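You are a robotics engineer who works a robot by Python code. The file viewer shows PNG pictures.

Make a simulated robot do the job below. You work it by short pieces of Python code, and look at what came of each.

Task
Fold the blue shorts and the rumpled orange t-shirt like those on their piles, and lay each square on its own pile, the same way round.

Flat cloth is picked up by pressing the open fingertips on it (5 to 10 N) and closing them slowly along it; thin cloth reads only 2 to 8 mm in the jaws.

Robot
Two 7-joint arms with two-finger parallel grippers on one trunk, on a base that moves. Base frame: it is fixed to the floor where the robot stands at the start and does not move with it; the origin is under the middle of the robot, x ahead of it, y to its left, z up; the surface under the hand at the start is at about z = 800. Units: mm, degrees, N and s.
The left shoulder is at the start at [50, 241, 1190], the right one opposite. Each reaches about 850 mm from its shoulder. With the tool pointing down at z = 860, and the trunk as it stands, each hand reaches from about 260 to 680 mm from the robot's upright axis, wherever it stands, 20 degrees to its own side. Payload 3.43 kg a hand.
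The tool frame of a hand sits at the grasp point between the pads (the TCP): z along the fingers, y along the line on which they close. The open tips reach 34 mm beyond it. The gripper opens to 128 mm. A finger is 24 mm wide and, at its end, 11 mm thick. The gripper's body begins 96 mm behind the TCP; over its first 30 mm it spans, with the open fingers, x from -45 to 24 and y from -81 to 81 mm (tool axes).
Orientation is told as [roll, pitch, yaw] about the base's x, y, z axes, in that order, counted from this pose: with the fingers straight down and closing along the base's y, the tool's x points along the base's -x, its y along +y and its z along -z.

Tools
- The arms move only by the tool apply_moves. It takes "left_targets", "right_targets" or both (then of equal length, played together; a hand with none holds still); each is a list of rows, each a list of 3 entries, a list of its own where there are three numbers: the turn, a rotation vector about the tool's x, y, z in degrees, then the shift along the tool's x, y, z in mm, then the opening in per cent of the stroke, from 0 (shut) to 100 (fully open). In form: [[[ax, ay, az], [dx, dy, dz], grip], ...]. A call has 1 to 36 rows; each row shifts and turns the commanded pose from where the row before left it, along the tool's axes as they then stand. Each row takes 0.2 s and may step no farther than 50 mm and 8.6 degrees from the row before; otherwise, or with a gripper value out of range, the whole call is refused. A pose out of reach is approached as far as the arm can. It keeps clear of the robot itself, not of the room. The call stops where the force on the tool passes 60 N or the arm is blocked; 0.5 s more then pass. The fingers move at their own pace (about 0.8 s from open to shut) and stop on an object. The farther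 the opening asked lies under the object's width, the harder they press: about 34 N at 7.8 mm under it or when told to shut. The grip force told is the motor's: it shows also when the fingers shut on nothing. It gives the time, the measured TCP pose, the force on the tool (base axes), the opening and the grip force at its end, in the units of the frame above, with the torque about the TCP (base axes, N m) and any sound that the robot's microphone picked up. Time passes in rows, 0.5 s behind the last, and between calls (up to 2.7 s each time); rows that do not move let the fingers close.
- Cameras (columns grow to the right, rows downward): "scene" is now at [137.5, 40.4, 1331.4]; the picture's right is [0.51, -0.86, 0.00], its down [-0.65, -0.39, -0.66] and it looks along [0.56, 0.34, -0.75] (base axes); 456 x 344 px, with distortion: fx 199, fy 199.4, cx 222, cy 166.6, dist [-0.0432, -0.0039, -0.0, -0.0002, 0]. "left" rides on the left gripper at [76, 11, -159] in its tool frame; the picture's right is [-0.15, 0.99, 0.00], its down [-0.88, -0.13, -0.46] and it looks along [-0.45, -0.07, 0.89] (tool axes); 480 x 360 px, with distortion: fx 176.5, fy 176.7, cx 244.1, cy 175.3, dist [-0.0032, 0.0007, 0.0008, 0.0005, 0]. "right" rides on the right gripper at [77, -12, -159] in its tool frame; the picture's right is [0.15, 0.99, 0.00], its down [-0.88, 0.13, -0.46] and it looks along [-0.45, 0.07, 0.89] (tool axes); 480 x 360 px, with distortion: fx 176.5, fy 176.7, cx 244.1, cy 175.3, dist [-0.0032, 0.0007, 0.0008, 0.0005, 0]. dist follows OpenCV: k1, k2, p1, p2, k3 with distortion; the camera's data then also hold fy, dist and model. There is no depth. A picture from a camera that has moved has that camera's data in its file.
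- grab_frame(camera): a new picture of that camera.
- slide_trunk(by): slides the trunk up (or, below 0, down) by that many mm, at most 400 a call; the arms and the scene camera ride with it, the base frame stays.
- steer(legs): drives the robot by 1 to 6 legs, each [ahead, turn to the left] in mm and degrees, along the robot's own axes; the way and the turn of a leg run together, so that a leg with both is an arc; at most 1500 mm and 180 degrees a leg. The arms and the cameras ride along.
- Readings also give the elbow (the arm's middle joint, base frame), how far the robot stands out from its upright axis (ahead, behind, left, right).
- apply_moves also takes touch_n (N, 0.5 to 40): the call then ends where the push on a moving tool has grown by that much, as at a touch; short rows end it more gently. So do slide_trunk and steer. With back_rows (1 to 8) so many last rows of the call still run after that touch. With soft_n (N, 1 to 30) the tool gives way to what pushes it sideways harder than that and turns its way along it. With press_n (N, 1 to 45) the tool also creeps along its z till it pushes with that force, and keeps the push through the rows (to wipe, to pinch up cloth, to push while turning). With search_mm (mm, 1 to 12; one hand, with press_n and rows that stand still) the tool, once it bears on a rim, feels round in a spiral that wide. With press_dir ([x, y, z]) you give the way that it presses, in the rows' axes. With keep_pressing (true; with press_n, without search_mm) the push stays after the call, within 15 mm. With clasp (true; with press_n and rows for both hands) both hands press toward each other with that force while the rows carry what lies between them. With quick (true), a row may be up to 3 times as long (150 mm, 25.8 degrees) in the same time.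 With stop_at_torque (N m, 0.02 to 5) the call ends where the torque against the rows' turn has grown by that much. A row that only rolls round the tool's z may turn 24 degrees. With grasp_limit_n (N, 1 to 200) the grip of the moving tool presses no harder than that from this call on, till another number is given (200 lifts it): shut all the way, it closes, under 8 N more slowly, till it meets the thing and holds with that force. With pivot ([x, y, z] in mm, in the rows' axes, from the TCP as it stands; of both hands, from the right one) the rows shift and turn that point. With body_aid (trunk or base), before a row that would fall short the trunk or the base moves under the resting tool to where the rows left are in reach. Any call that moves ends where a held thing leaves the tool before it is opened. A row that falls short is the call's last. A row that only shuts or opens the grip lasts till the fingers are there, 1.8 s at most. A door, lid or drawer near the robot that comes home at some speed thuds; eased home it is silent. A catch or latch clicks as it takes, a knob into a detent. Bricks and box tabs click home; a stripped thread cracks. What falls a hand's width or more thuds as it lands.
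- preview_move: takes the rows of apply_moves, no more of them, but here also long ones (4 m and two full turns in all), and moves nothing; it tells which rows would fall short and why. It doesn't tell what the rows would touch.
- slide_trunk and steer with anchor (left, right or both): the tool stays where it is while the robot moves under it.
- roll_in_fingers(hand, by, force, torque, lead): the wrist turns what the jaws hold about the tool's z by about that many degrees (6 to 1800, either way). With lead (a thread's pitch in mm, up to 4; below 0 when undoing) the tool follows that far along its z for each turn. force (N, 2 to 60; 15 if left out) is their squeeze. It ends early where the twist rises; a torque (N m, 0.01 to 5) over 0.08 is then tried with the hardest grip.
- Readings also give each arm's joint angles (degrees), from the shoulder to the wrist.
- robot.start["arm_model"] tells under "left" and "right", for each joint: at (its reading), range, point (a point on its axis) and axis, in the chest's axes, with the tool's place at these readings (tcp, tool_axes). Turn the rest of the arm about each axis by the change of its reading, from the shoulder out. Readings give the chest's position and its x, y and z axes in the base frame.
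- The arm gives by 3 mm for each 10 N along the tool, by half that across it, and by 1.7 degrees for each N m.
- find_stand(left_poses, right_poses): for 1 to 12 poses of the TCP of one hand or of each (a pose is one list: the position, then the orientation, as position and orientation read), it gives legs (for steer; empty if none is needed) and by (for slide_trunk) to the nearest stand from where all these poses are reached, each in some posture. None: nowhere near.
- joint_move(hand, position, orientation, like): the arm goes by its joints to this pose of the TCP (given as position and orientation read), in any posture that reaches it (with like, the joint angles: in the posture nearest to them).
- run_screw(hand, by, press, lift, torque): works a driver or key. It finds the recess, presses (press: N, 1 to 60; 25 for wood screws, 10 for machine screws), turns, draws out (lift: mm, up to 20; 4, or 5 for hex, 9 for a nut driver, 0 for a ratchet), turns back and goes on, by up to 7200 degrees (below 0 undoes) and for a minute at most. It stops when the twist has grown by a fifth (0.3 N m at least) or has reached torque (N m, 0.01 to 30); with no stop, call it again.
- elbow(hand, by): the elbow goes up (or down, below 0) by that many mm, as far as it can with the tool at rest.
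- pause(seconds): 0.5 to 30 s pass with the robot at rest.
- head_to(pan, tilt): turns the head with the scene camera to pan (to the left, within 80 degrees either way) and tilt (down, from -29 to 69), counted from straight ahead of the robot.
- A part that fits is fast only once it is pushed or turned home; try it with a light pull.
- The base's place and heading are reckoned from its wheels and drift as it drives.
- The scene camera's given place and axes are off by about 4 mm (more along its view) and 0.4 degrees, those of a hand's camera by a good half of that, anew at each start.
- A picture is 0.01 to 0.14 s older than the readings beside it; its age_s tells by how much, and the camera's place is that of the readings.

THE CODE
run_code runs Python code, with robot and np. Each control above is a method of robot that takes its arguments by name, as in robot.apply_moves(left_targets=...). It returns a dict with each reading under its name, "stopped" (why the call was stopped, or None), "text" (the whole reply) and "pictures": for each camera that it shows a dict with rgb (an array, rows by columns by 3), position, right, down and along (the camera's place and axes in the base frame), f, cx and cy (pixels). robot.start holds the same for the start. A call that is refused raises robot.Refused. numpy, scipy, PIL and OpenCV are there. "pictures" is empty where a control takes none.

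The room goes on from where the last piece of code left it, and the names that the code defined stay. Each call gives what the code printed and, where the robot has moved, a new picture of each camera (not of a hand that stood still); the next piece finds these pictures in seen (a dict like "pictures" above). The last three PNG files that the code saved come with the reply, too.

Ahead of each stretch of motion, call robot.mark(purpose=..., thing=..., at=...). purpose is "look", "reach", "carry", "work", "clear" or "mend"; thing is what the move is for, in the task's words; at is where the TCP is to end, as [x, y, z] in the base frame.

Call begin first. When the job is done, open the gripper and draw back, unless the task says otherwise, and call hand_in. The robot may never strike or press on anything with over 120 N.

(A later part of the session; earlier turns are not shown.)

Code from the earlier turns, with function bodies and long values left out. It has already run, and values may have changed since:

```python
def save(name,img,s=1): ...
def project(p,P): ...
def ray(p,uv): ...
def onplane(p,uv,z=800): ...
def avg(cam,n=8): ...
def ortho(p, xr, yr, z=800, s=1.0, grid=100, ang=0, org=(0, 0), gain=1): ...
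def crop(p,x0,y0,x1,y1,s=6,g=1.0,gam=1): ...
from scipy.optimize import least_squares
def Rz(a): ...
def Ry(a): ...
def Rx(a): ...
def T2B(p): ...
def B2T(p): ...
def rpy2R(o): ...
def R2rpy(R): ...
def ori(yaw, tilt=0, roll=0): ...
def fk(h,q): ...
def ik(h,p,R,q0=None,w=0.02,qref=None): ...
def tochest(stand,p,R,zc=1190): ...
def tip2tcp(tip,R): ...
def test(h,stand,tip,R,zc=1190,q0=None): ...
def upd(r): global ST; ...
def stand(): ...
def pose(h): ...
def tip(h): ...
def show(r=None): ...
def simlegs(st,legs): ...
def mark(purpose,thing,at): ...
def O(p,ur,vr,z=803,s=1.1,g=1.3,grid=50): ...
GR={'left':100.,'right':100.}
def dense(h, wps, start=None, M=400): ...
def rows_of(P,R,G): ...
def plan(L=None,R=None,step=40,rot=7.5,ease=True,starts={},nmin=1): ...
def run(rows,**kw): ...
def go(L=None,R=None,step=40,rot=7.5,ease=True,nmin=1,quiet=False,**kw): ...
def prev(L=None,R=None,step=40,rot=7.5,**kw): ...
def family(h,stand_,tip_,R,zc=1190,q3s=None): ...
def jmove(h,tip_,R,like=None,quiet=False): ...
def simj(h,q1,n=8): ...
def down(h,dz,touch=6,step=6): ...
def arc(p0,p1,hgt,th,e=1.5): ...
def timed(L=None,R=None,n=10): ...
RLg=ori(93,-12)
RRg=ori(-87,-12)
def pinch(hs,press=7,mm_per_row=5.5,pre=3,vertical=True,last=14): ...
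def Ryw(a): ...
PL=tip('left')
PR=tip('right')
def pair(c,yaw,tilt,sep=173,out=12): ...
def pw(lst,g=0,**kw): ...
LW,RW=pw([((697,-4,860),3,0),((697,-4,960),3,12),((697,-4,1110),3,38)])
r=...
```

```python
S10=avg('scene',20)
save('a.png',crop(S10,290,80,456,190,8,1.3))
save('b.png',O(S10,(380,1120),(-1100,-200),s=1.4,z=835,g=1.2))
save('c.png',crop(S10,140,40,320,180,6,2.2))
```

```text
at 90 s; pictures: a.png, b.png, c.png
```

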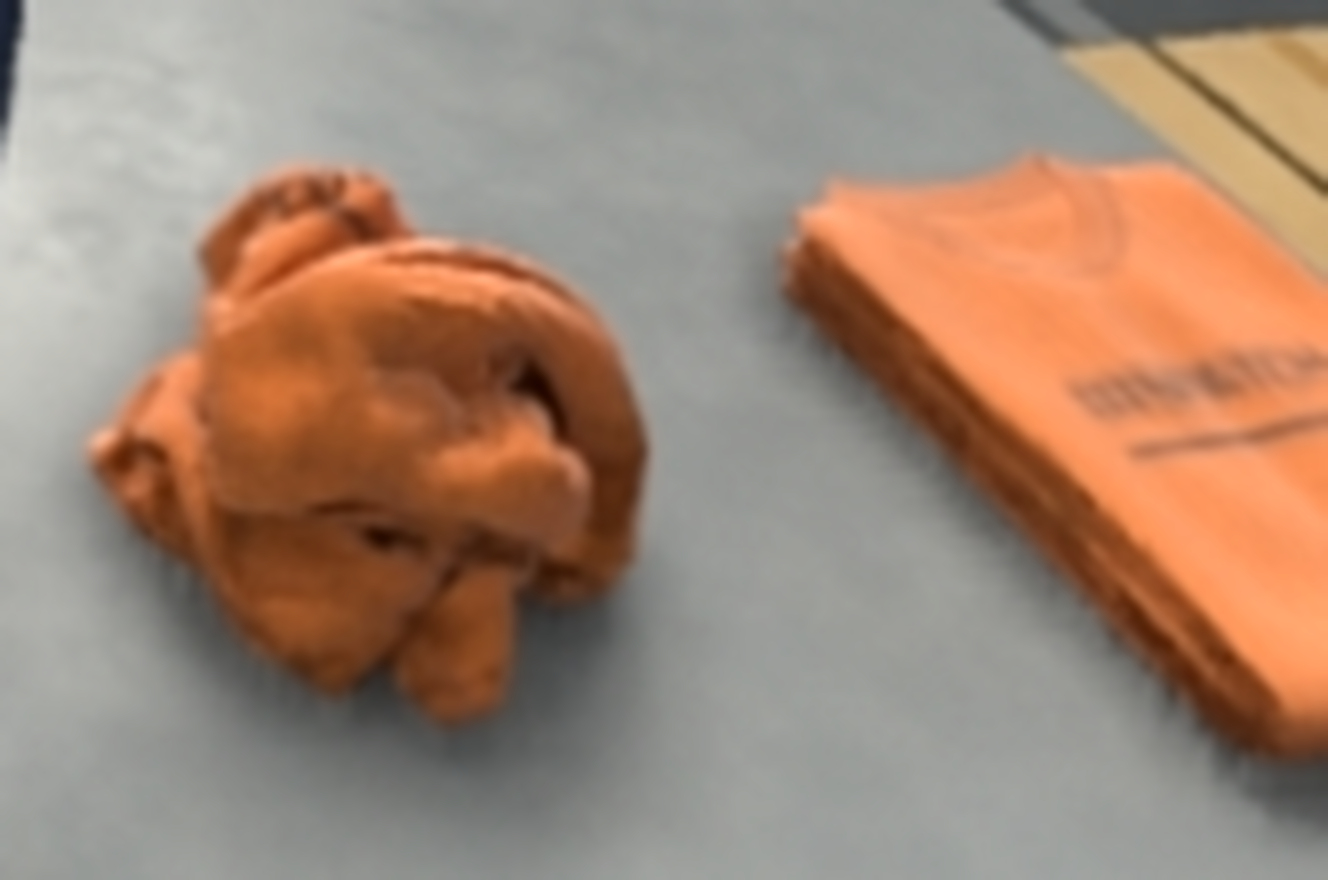

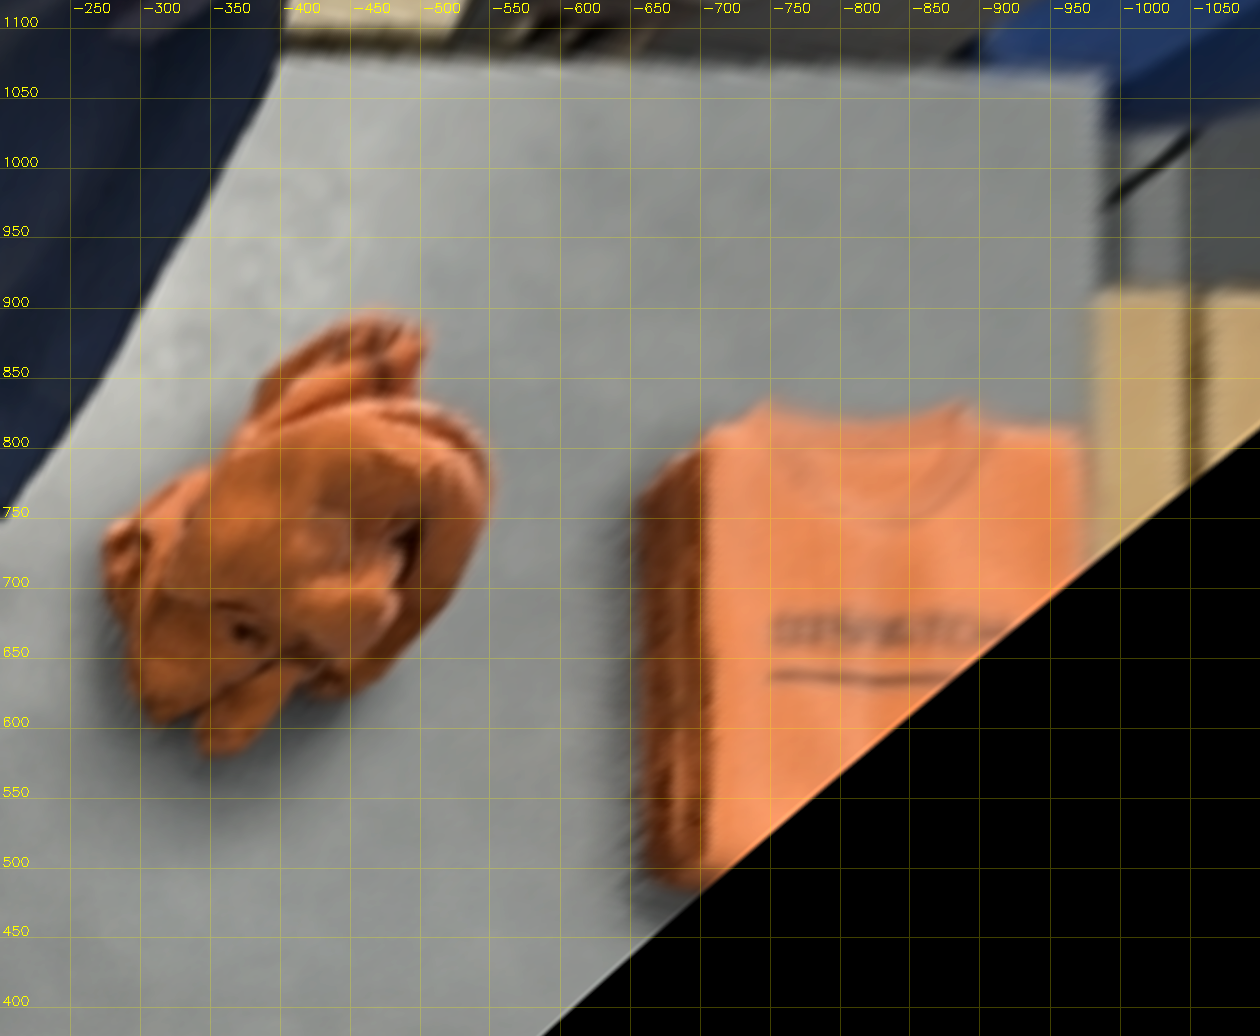

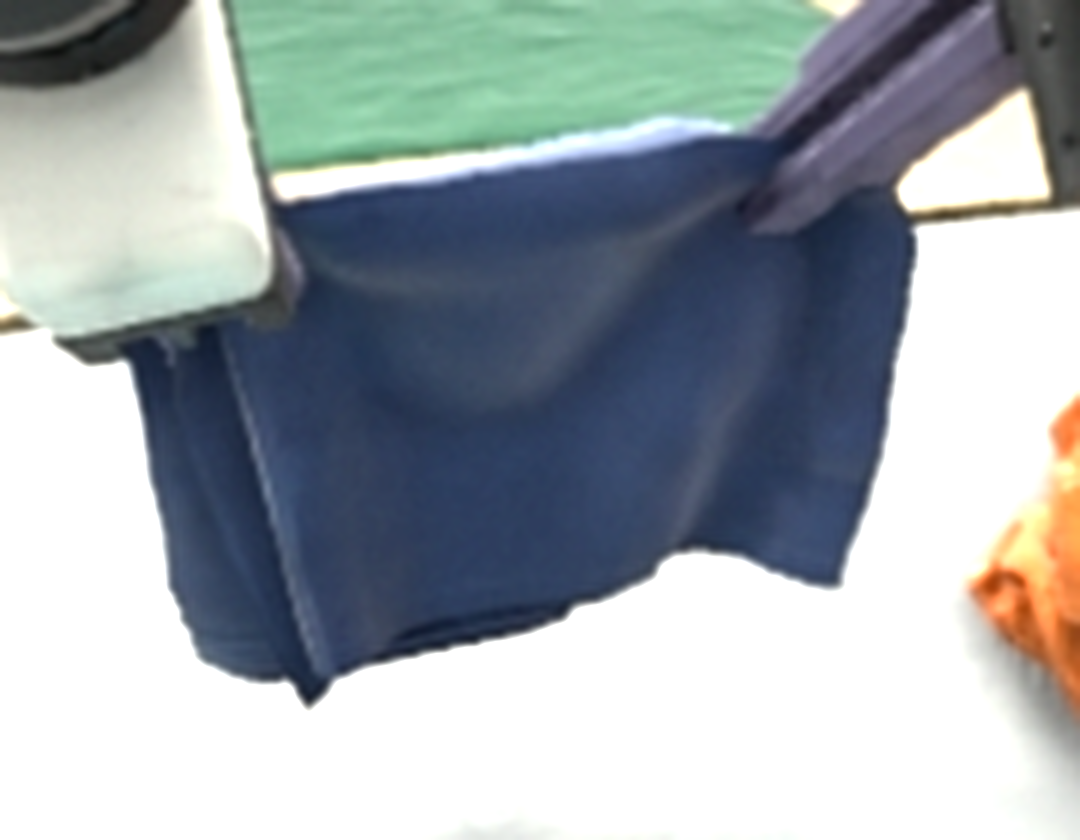

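```python
def trace(st,legs,pts=((510,0),),n=6,show_=True):
    cur=np.array(st,float); worst=-1e9
    for d,a in legs:
        for k in range(1,n+1):
            s=simlegs(cur,[[d*k/n,a*k/n]]); M=Rz(s[2])[:2,:2]
            body=np.array([[100,120],[70,205],[-120,205],[100,-120],[70,-205],[-120,-205]])@M.T+s[:2]
            worst=max(worst,body[:,0].max())
            if show_: print(s.round(),[(M@np.array(p)+s[:2]).round() for p in pts],'body umax',body[:,0].max().round())
        cur=s
    return worst
goal=np.array([20,647,2])
s=least_squares(lambda x:simlegs(stand(),[[-170,x[0]],[x[1],0],[0,x[2]]])-goal,[-60,-400,70])
legs=[[-170,float(s.x[0])],[float(s.x[1]),0],[0,float(s.x[2])]]; print(legs)
trace(stand(),legs,n=4)
```

```text
[[-170, -67.37249349406349], [-421.5974731200851, 0], [0, 82.2724934940635]]
[162. 130. -30.] [array([ 605., -123.])] body umax 324.0
[129. 157. -47.] [array([ 479., -214.])] body umax 326.0
[104. 191. -63.] [array([ 333., -265.])] body umax 319.0
[ 91. 231. -80.] [array([ 177., -271.])] body umax 305.0
[ 73. 335. -80.] [array([ 160., -167.])] body umax 287.0
[ 56. 439. -80.] [array([142., -63.])] body umax 269.0
[ 38. 543. -80.] [array([124.,  40.])] body umax 252.0
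[ 20. 647. -80.] [array([106., 144.])] body umax 234.0
[ 20. 647. -60.] [array([277., 207.])] body umax 232.0
[ 20. 647. -39.] [array([416., 325.])] body umax 204.0
[ 20. 647. -19.] [array([503., 485.])] body umax 153.0
[ 20. 647.   2.] [array([530., 665.])] body umax 124.0
at 90 s; pictures: none, as the robot has not moved
```

```python
r=upd(robot.steer(legs=legs)); show(r)
robot.pause(seconds=1.0)
S11=avg('scene',6);L11=avg('left',4);R11=avg('right',4)
save('a.png',np.hstack([O(p,(400,900),(430,900),s=1.0,z=840,g=1.5) for p in(S11,L11,R11)]))
```

```text
t 98.9 stand [ 13.4 643.1   0. ] chest z 1188.6 out [550.0, 280.0, 440.0, 520.0]
left tip [ 503.9  716.2 1103.1] z [ 0.63 -0.03 -0.78] y [-0.76 -0.21 -0.61] F [0.2, -1.3, -2.2] w 7.8 gf 22.8 q [ 119.   30.  -94.  121. -102.   85.   14.] el [ 313. 1023. 1322.]
right tip [ 552.   550.3 1102.9] z [ 0.51  0.36 -0.78] y [0.76 0.22 0.61] F [-0.8, 0.6, -1.9] w 7.5 gf 17.3 q [ 97.  46. -75. 113. -98.  74. -41.] el [ 292.  193. 1223.]
at 101 s; pictures: scene, right, left, a.png
```

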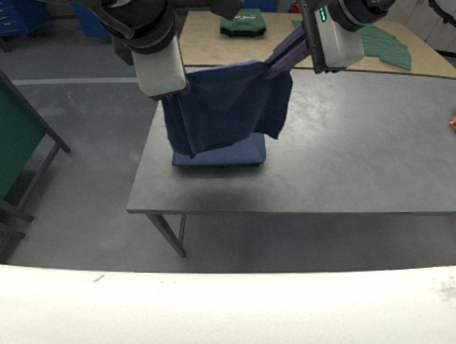

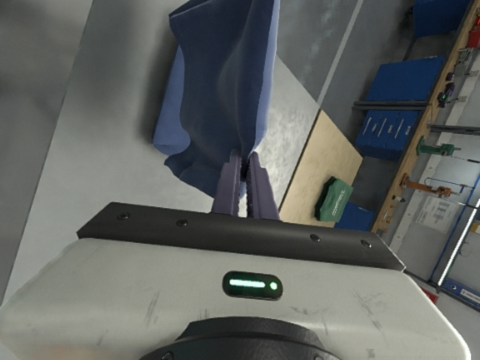

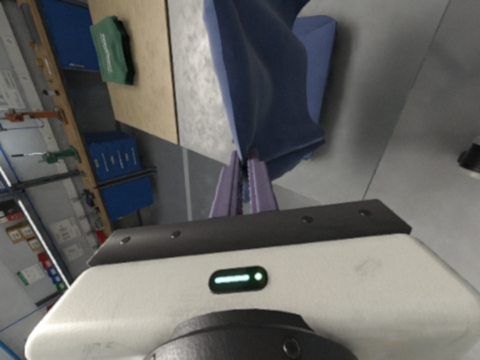

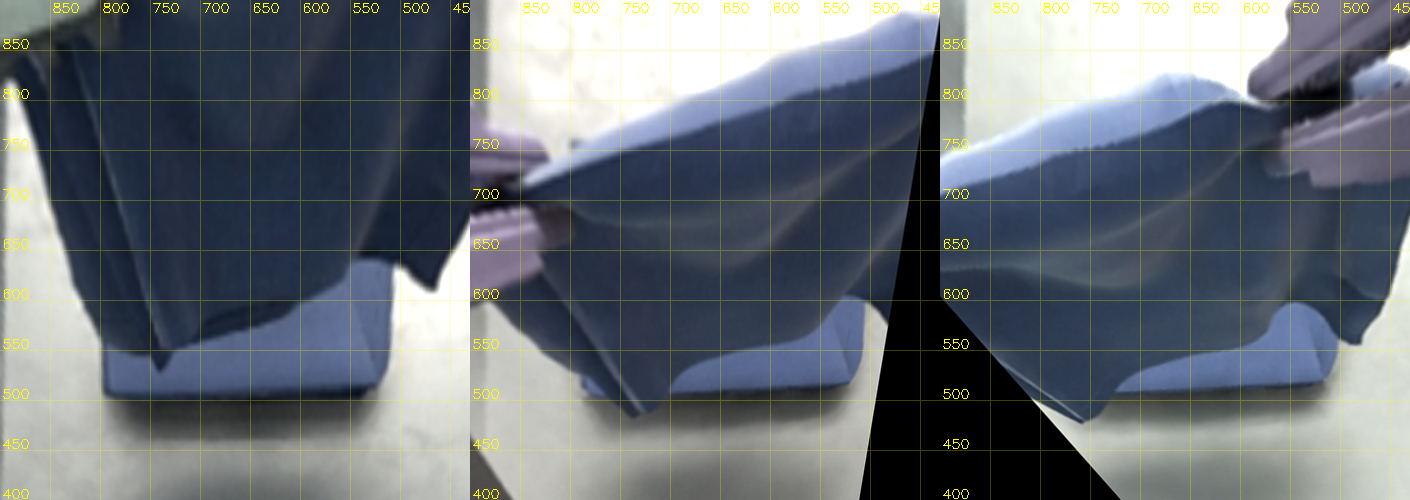

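```python
LW,RW=pw([((680,650,1105),8,46,1),((792,664,1085),2,52,2)])
r=prev(LW,RW,step=30)
LW2,RW2=pw([((680,650,1105),8,46,1),((792,664,1085),2,52,2),((786,663,1058),2,52,2.4),((668,659,958),2,56,3.6),((552,655,862),2,60,5)])
r2=prev(LW2,RW2,step=30)
if 'every row' in r2['text']:
    r=go(LW,RW,step=28)
    upd(robot.pause(seconds=1.0))
    S12=avg('scene',3);L12=avg('left',3);R12=avg('right',3)
    save('a.png',np.hstack([O(p,(400,900),(430,900),s=1.0,z=840,g=1.5) for p in(S12,L12,R12)]))
```

```text
11 rows: every row is in reach
22 rows: left hand would fall short: row 19, 20, 21, 22 (row 19: joint 5 at its end (1 is at the shoulder); short by 27.0 mm and 1.0 degrees; another posture of the arm reaches the last pose; with body_aid the robot looks for a place from which the rows are in reach)
right hand would fall short: row 19, 20, 21, 22 (row 19: joint 5 at its end (1 is at the shoulder); short by 26.0 mm and 1.0 degrees; another posture of the arm reaches the last pose; with body_aid the robot looks for a place from which the rows are in reach)
at 101 s; pictures: scene
```

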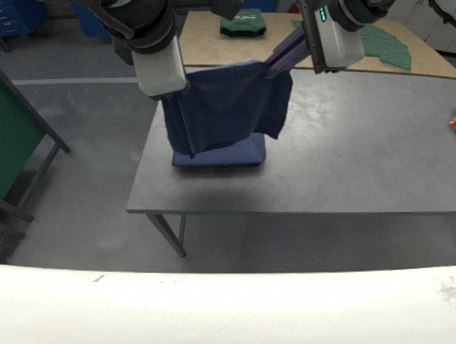

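```python
for tl,out in((50,12),(45,12),(40,12),(50,20),(55,22)):
    L_,R_=pw([((680,650,1105),8,46,1),((792,664,1085),2,52,2),((786,663,1058),2,52,2.4)])
    a,b=pw([((668,659,958),2,(52+tl)/2,3.6)],out=(12+out)/2);L_+=a;R_+=b
    a,b=pw([((552,655,862),2,tl,5)],out=out);L_+=a;R_+=b
    a,b=pw([((495,653,870),2,tl-5,5.6)],out=out);L_+=a;R_+=b
    print(tl,out,end=' ');prev(L_,R_,step=30)
```

```text
50 12 24 rows: left hand would fall short: row 21 (row 21: joint 5 at its end (1 is at the shoulder); short by 6.0 mm and 0.0 degrees; another posture of the arm reaches the last pose; with body_aid the robot looks for a place from which the rows are in reach)
right hand would fall short: row 22 (row 22: joint 5 at its end (1 is at the shoulder); short by 30.0 mm and 1.0 degrees; another posture of the arm reaches the last pose; with body_aid the robot looks for a place from which the rows are in reach)
45 12 24 rows: every row is in reach
40 12 24 rows: every row is in reach
50 20 24 rows: left hand would fall short: row 22 (row 22: joint 5 at its end (1 is at the shoulder); short by 30.0 mm and 1.0 degrees; another posture of the arm reaches the last pose; with body_aid the robot looks for a place from which the rows are in reach)
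55 22 24 rows: left hand would fall short: row 20, 21, 22 (row 20: joint 5 at its end (1 is at the shoulder); short by 15.0 mm and 0.0 degrees; another posture of the arm reaches the last pose; with body_aid the robot looks for a place from which the rows are in reach)
at 101 s; pictures: scene
```

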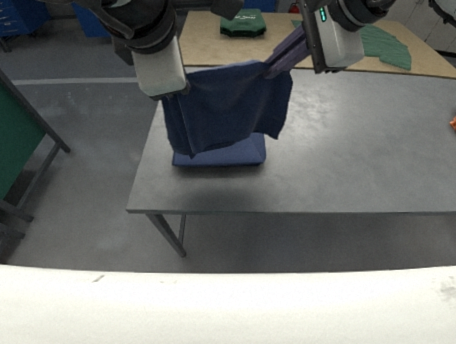

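```python
LW,RW=pw([((680,650,1105),8,46,1),((792,664,1085),2,52,2)])
r=go(LW,RW,step=26)
upd(robot.pause(seconds=1.0))
S12=avg('scene',3);L12=avg('left',3);R12=avg('right',3)
save('a.png',np.hstack([O(p,(400,900),(430,900),s=1.0,z=840,g=1.5) for p in(S12,L12,R12)]))
save('b.png',crop(S12,150,30,320,190,6,2.0))
```

```text
t 103.7 stand [ 13.5 643.2   0. ] chest z 1187.7 out [790.0, 280.0, 420.0, 390.0]
left tip [ 789.1  750.9 1084.4] z [ 0.78 -0.18 -0.6 ] y [-0.62 -0.02 -0.79] F [0.6, -2.4, -2.1] w 7.8 gf 23.3 q [ 102.   25.  -98.   70. -114.   47.  -35.] el [ 352.  997. 1243.]
right tip [ 794.7  577.1 1084.5] z [ 0.76  0.23 -0.6 ] y [0.61 0.03 0.79] F [-0.4, -0.5, -2.3] w 7.5 gf 16.3 q [  91.   20.  -80.   65. -121.   54.  -46.] el [ 365.  319. 1198.]
  > left joints allow a turn about the tool's z of: [140.0, -240.0]
  > right joints allow a turn about the tool's z of: [240.0, -130.0]
at 106 s; pictures: scene, right, left, a.png, b.png
```

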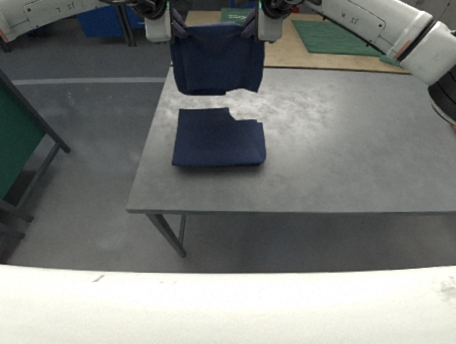

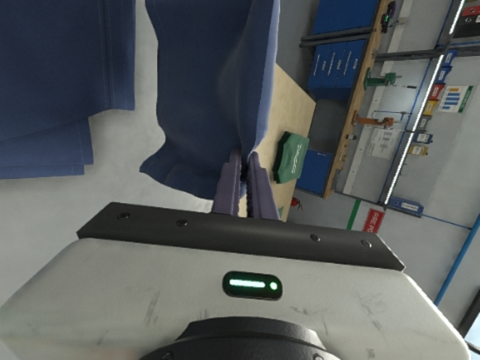

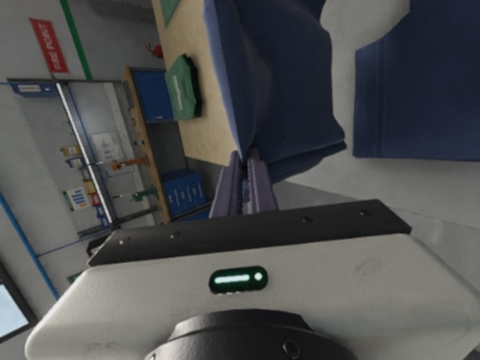

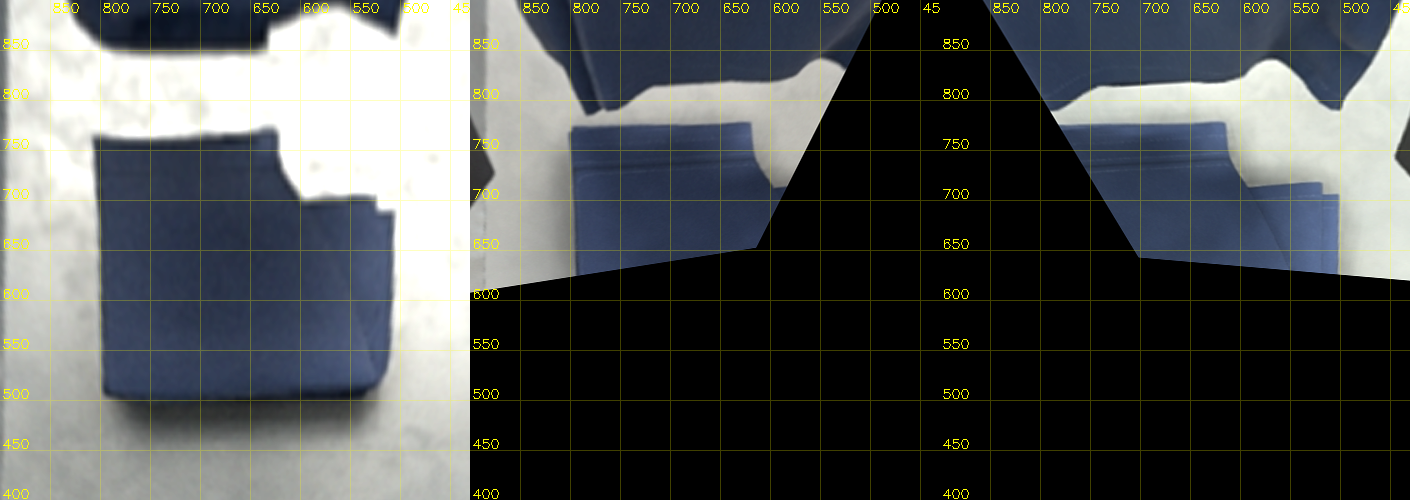

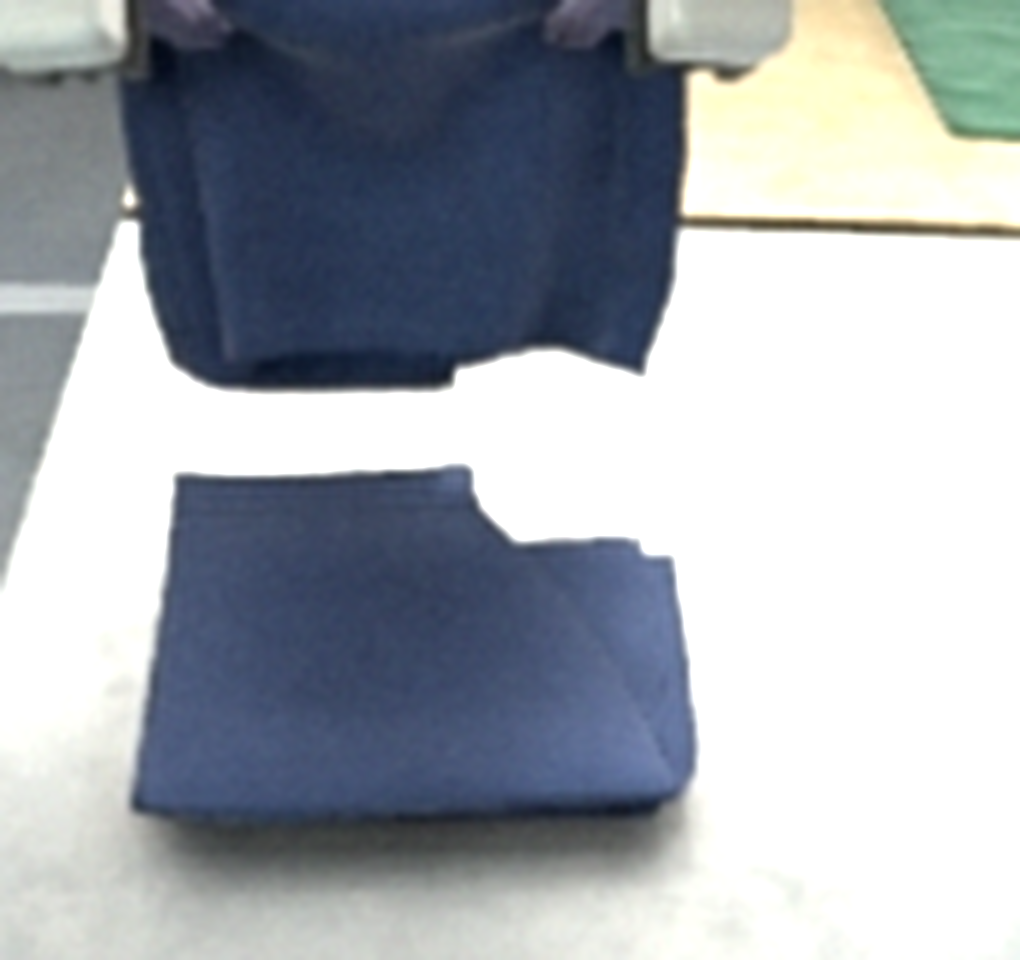

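```python
LW,RW=pw([((783,664,1052),2,52,.45),((668,660,952),2,48,1.8),((556,657,864),2,45,3.2)])
r=prev(LW,RW,step=22)
if 'every row' in r['text']:
    r=go(LW,RW,step=22)
    S12=avg('scene',5);L12=avg('left',3);R12=avg('right',3)
    save('a.png',np.hstack([O(p,(400,900),(430,900),s=1.0,z=850,g=1.5) for p in(S12,L12,R12)]))
    save('b.png',crop(S12,150,70,320,190,7,2.0))
```

```text
16 rows: every row is in reach
t 109.6 stand [ 13.5 643.2   0. ] chest z 1188.5 out [550.0, 280.0, 490.0, 480.0]
left tip [552.4 743.6 863.8] z [ 0.7  -0.18 -0.69] y [-0.71 -0.03 -0.71] F [-0.8, 0.9, -0.2] w 7.8 gf 23.0 q [  82.   40. -109.  120. -157.   63.   11.] el [ 313. 1073. 1148.]
right tip [558.7 571.7 864.8] z [ 0.69  0.23 -0.69] y [0.7  0.02 0.71] F [0.0, 0.2, -0.5] w 7.5 gf 17.4 q [  67.   40.  -92.  117. -157.   64.   -5.] el [ 298.  221. 1091.]
  > left joints allow a turn about the tool's z of: [220.0, -200.0]
  > right joints allow a turn about the tool's z of: [210.0, -220.0]
at 110 s; pictures: scene, right, left, a.png, b.png
```

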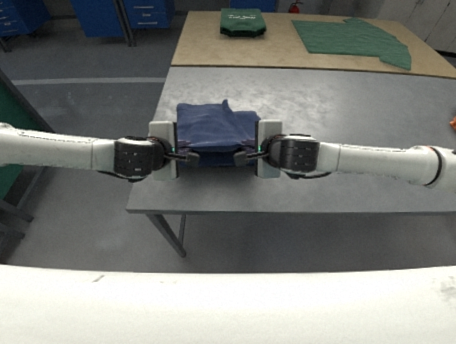

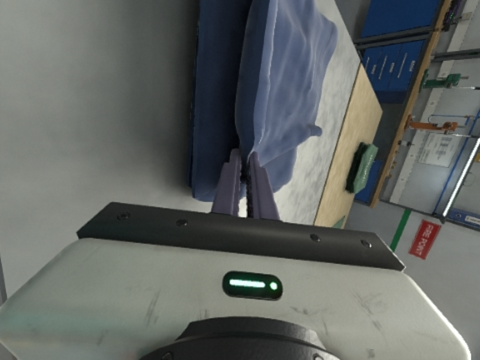

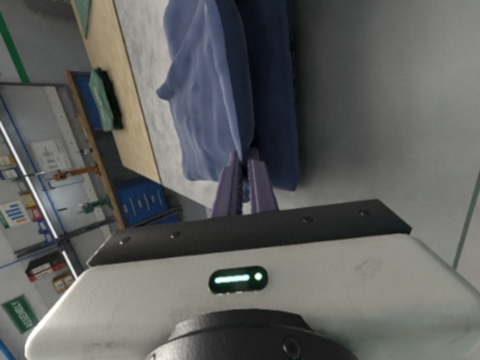

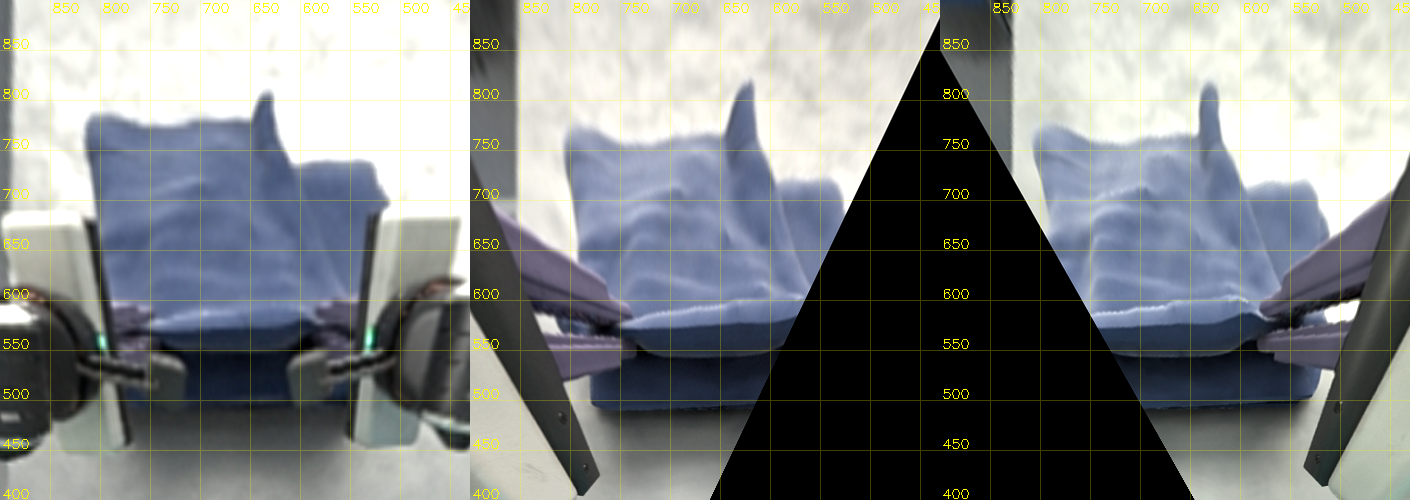

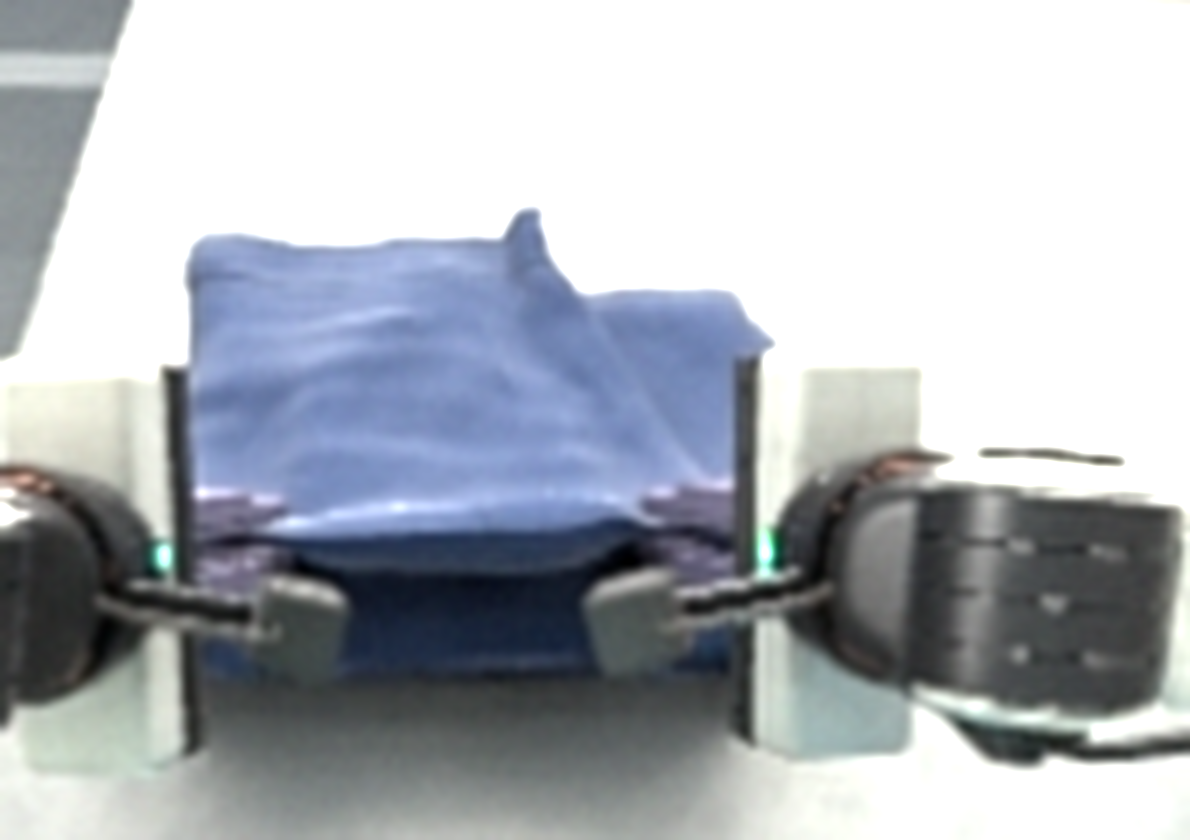

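```python
LW,RW=pw([((536,656,859),2,45)])
r=go(LW,RW,step=10,quiet=True)
mark('clear','blue shorts',(465,745,910))
L_=[];R_=[]
for c,tl,g,t in(((536,656,860),45,28,1),((536,656,861),45,30,2),((510,655,862),43,30,3.5),((480,654,868),40,30,5),((462,653,900),34,40,7)):
    a,b=pair(c,2,tl);L_.append((a[0],a[1],g,t));R_.append((b[0],b[1],g,t))
rows=timed(L_,R_,9)
tx=robot.preview_move(**rows)['text'];print(tx)
if 'every row' in tx:
    r=run(rows);show(r)
    S12=avg('scene',5);L12=avg('left',3);R12=avg('right',3)
    save('a.png',np.hstack([O(p,(400,900),(430,900),s=1.0,z=845,g=1.5) for p in(S12,L12,R12)]))
    save('b.png',crop(S12,150,70,320,190,7,2.0))
```

```text
every row is in reach
t 113.7 stand [ 13.5 643.2   0. ] chest z 1189.2 out [480.0, 280.0, 500.0, 500.0]
left tip [458.7 739.1 899.9] z [ 0.55 -0.19 -0.81] y [-0.83 -0.02 -0.56] F [0.0, -0.3, 0.7] w 39.4 gf 0.0 q [  88.   43. -104.  135. -139.   73.   10.] el [ 306. 1085. 1175.]
right tip [464.4 567.7 899.9] z [ 0.54  0.22 -0.81] y [0.83 0.03 0.56] F [0.1, -0.9, -1.4] w 39.4 gf 0.1 q [  71.   43.  -87.  133. -140.   79.   -4.] el [ 295.  207. 1112.]
  > left joints allow a turn about the tool's z of: [220.0, -210.0]
  > right joints allow a turn about the tool's z of: [220.0, -220.0]
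at 114 s; pictures: scene, right, left, a.png, b.png
```

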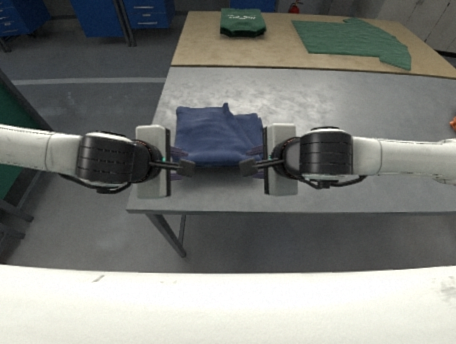

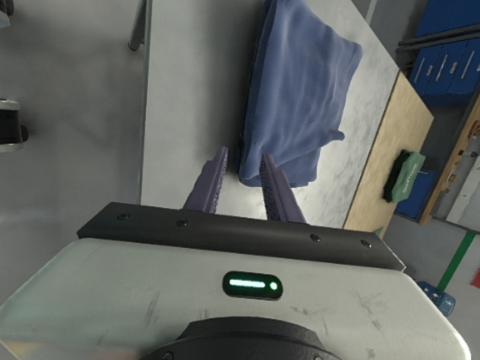

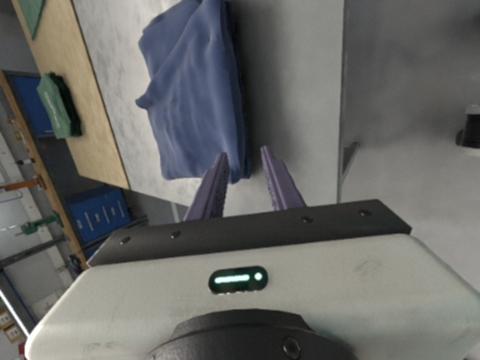

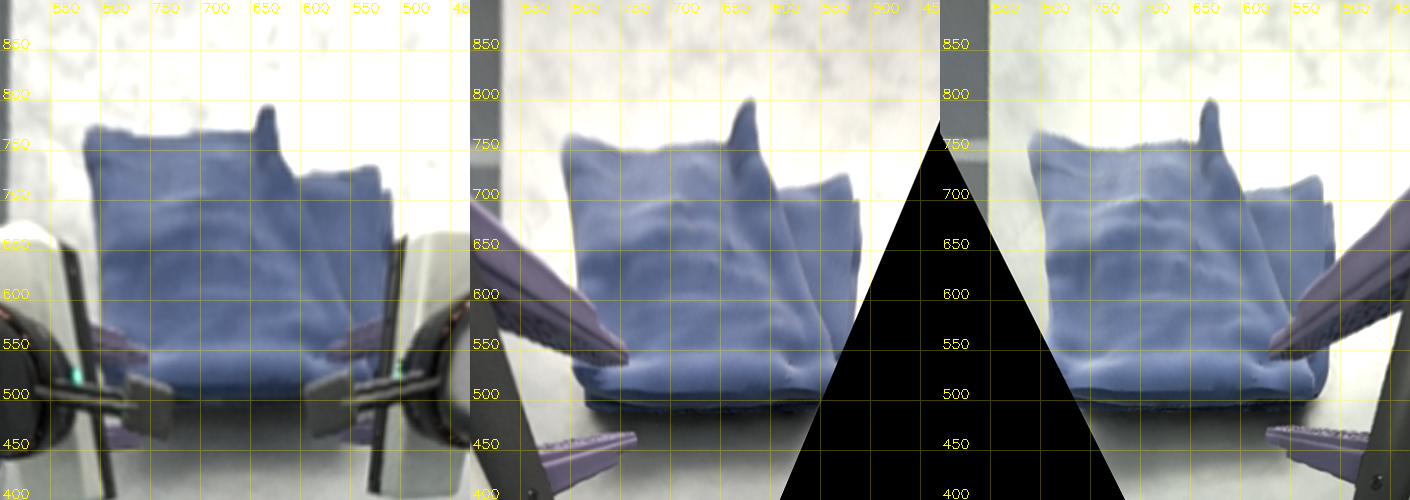

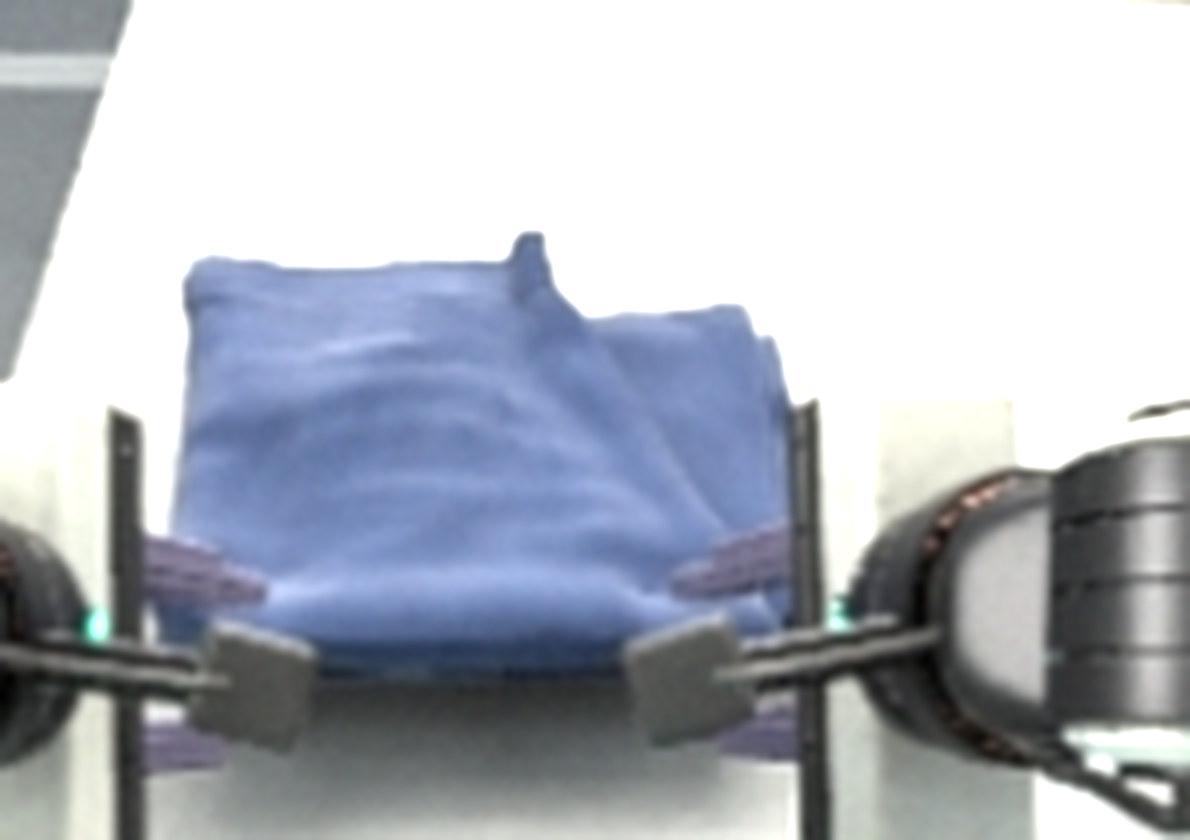

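```python
def tri(obs):
    # obs: list of (pic,(u,v),z) ortho readings in table frame
    A=np.zeros((3,3));b=np.zeros(3)
    for p,uv,z in obs:
        c=B2T(p['position']); d=np.array([uv[0],uv[1],z])-c; d/=np.linalg.norm(d); M=np.eye(3)-np.outer(d,d); A+=M;b+=M@c
    X=np.linalg.solve(A,b); res=[]
    for p,uv,z in obs:
        c=B2T(p['position']); d=np.array([uv[0],uv[1],z])-c; d/=np.linalg.norm(d); res.append(np.linalg.norm(np.cross(X-c,d)))
    return X.round(1),np.round(res,1)
print([B2T(p['position']).round() for p in(S12,L12,R12)])
print('corner',tri([(S12,(795,634),845),(L12,(801,620),845),(R12,(801,630),845)]))
print('waist edge',tri([(S12,(767,700),845),(L12,(754,690),845)]))
print('hem corner',tri([(S12,(734,525),845),(L12,(726,523),845),(R12,(725,523),845)]))
save('a.png',np.rot90(crop(R12,230,0,380,200,6,1.8),1).copy())
save('b.png',np.rot90(crop(L12,120,0,270,200,6,1.8),3).copy())
```

```text
[array([ 160.,  646., 1323.]), array([ 335.,  701., 1063.]), array([ 339.,  599., 1062.])]
corner (array([771. , 629.3, 860.3]), array([5.6, 4.1, 1.7]))
waist edge (array([768.6, 695. , 840.4]), array([5.9, 5.9]))
hem corner (array([733.6, 522.1, 841.9]), array([3.7, 2.4, 1.6]))
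at 114 s; pictures: a.png, b.png
```

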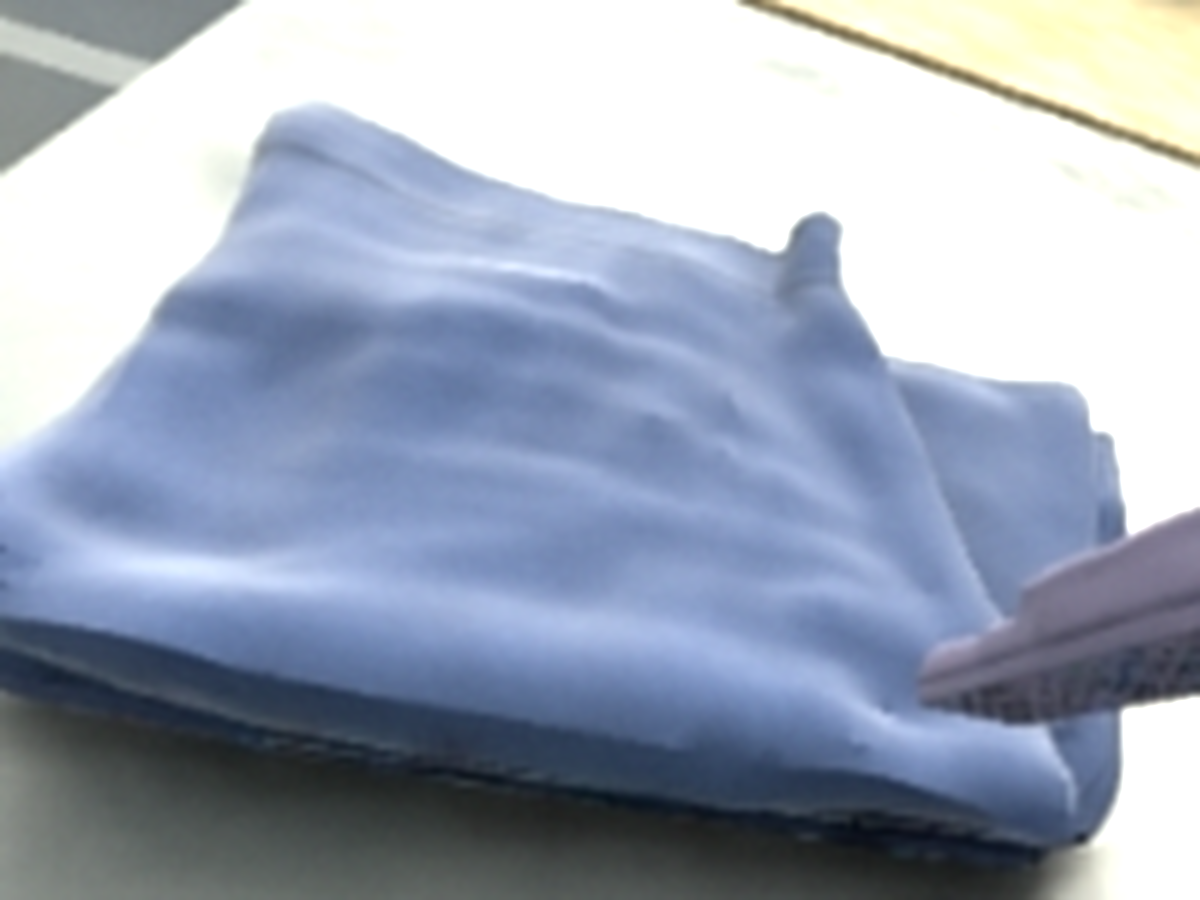

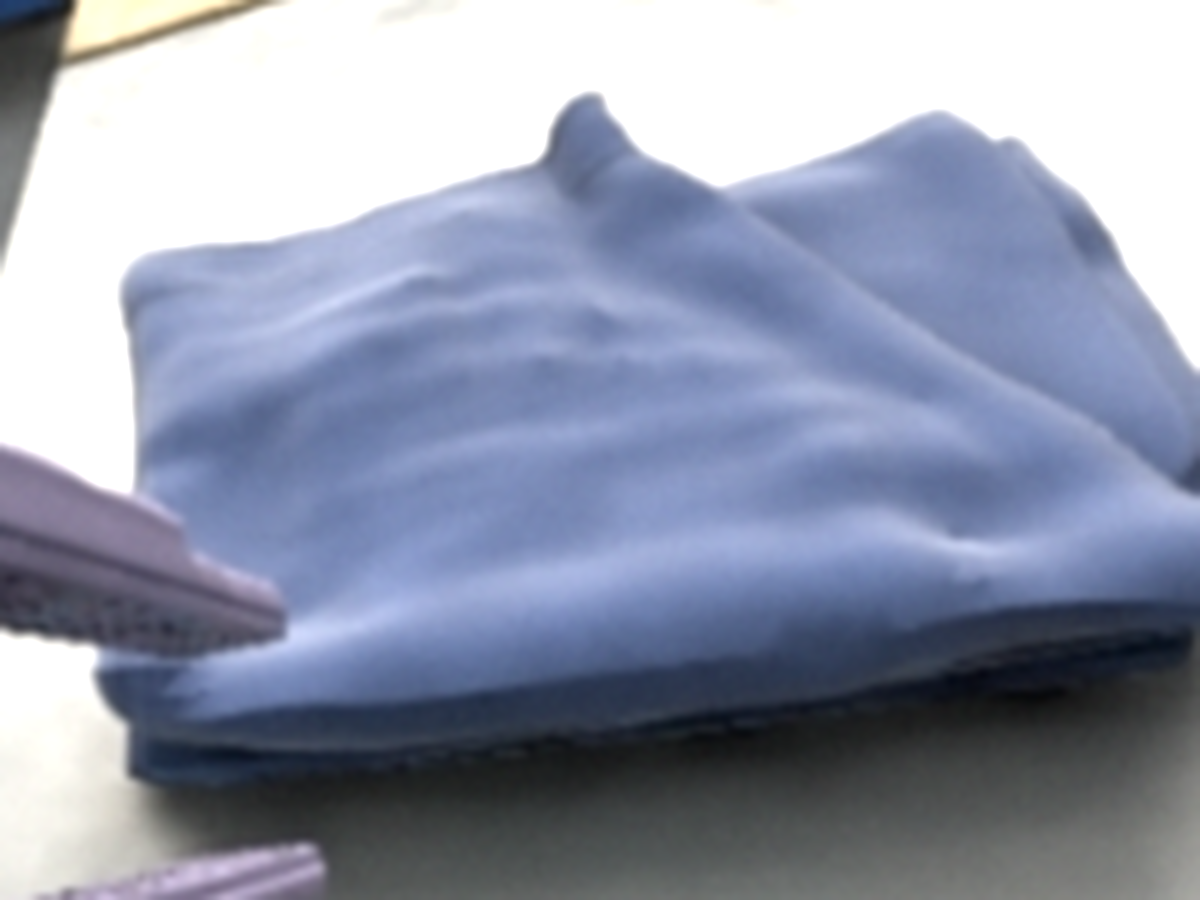

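```python
Rs=Rz(2)@Ryw(42)@ori(-90,-12)
RW=[((620,630,915),Rs,16,1),((745,668,875),Rs,14,2),((752,662,854),Rs,14,2.4)]
LW=[((450,830,960),ori(70,-8,0)@np.eye(3),70,1),((440,900,1020),ori(45,0),100,2.4)]
r=prev(LW,RW,step=35)
r2=prev(LW,RW+[((752,612,848),Rs,14,3),((735,580,880),Rs,14,3.5)],step=35)
if 'every row' in r2['text']:
    mark('work','blue shorts',tip2tcp((752,612,848),Rs))
    go(LW,RW,step=35,quiet=True)
    r=go(R=[((752,636,851),Rs,14,1),((752,612,847),Rs,14,2),((745,590,858),Rs,14,3),((715,570,900),Rs,14,4.5)],step=14)
    S12=avg('scene',5);R12=avg('right',3)
    save('a.png',np.hstack([O(p,(400,900),(430,900),s=1.3,z=845,g=1.5) for p in(S12,R12)]))
    save('b.png',O(S12,(1100,2100),(-900,700),s=.8,z=800,g=1.2,grid=100))
```

```text
12 rows: every row is in reach
14 rows: every row is in reach
t 119.2 stand [ 13.5 643.2   0. ] chest z 1188.6 out [710.0, 280.0, 550.0, 430.0]
left tip [ 440.6  900.8 1019.7] z [ 0. -0. -1.] y [-0.71  0.71 -0.  ] F [-1.3, -1.3, -1.1] w 99.5 gf 0.0 q [111.  55. -97. 109. -76.  96. -81.] el [ 249. 1131. 1254.]
right tip [714.2 570.1 898.8] z [ 0.65  0.23 -0.72] y [0.74 0.02 0.67] F [0.0, 0.3, -1.6] w 13.4 gf 0.1 q [  76.   27.  -85.   80. -131.   51.  -32.] el [ 343.  281. 1120.]
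  > right joints allow a turn about the tool's z of: [240.0, -180.0]
at 119 s; pictures: scene, right, left, a.png, b.png
```

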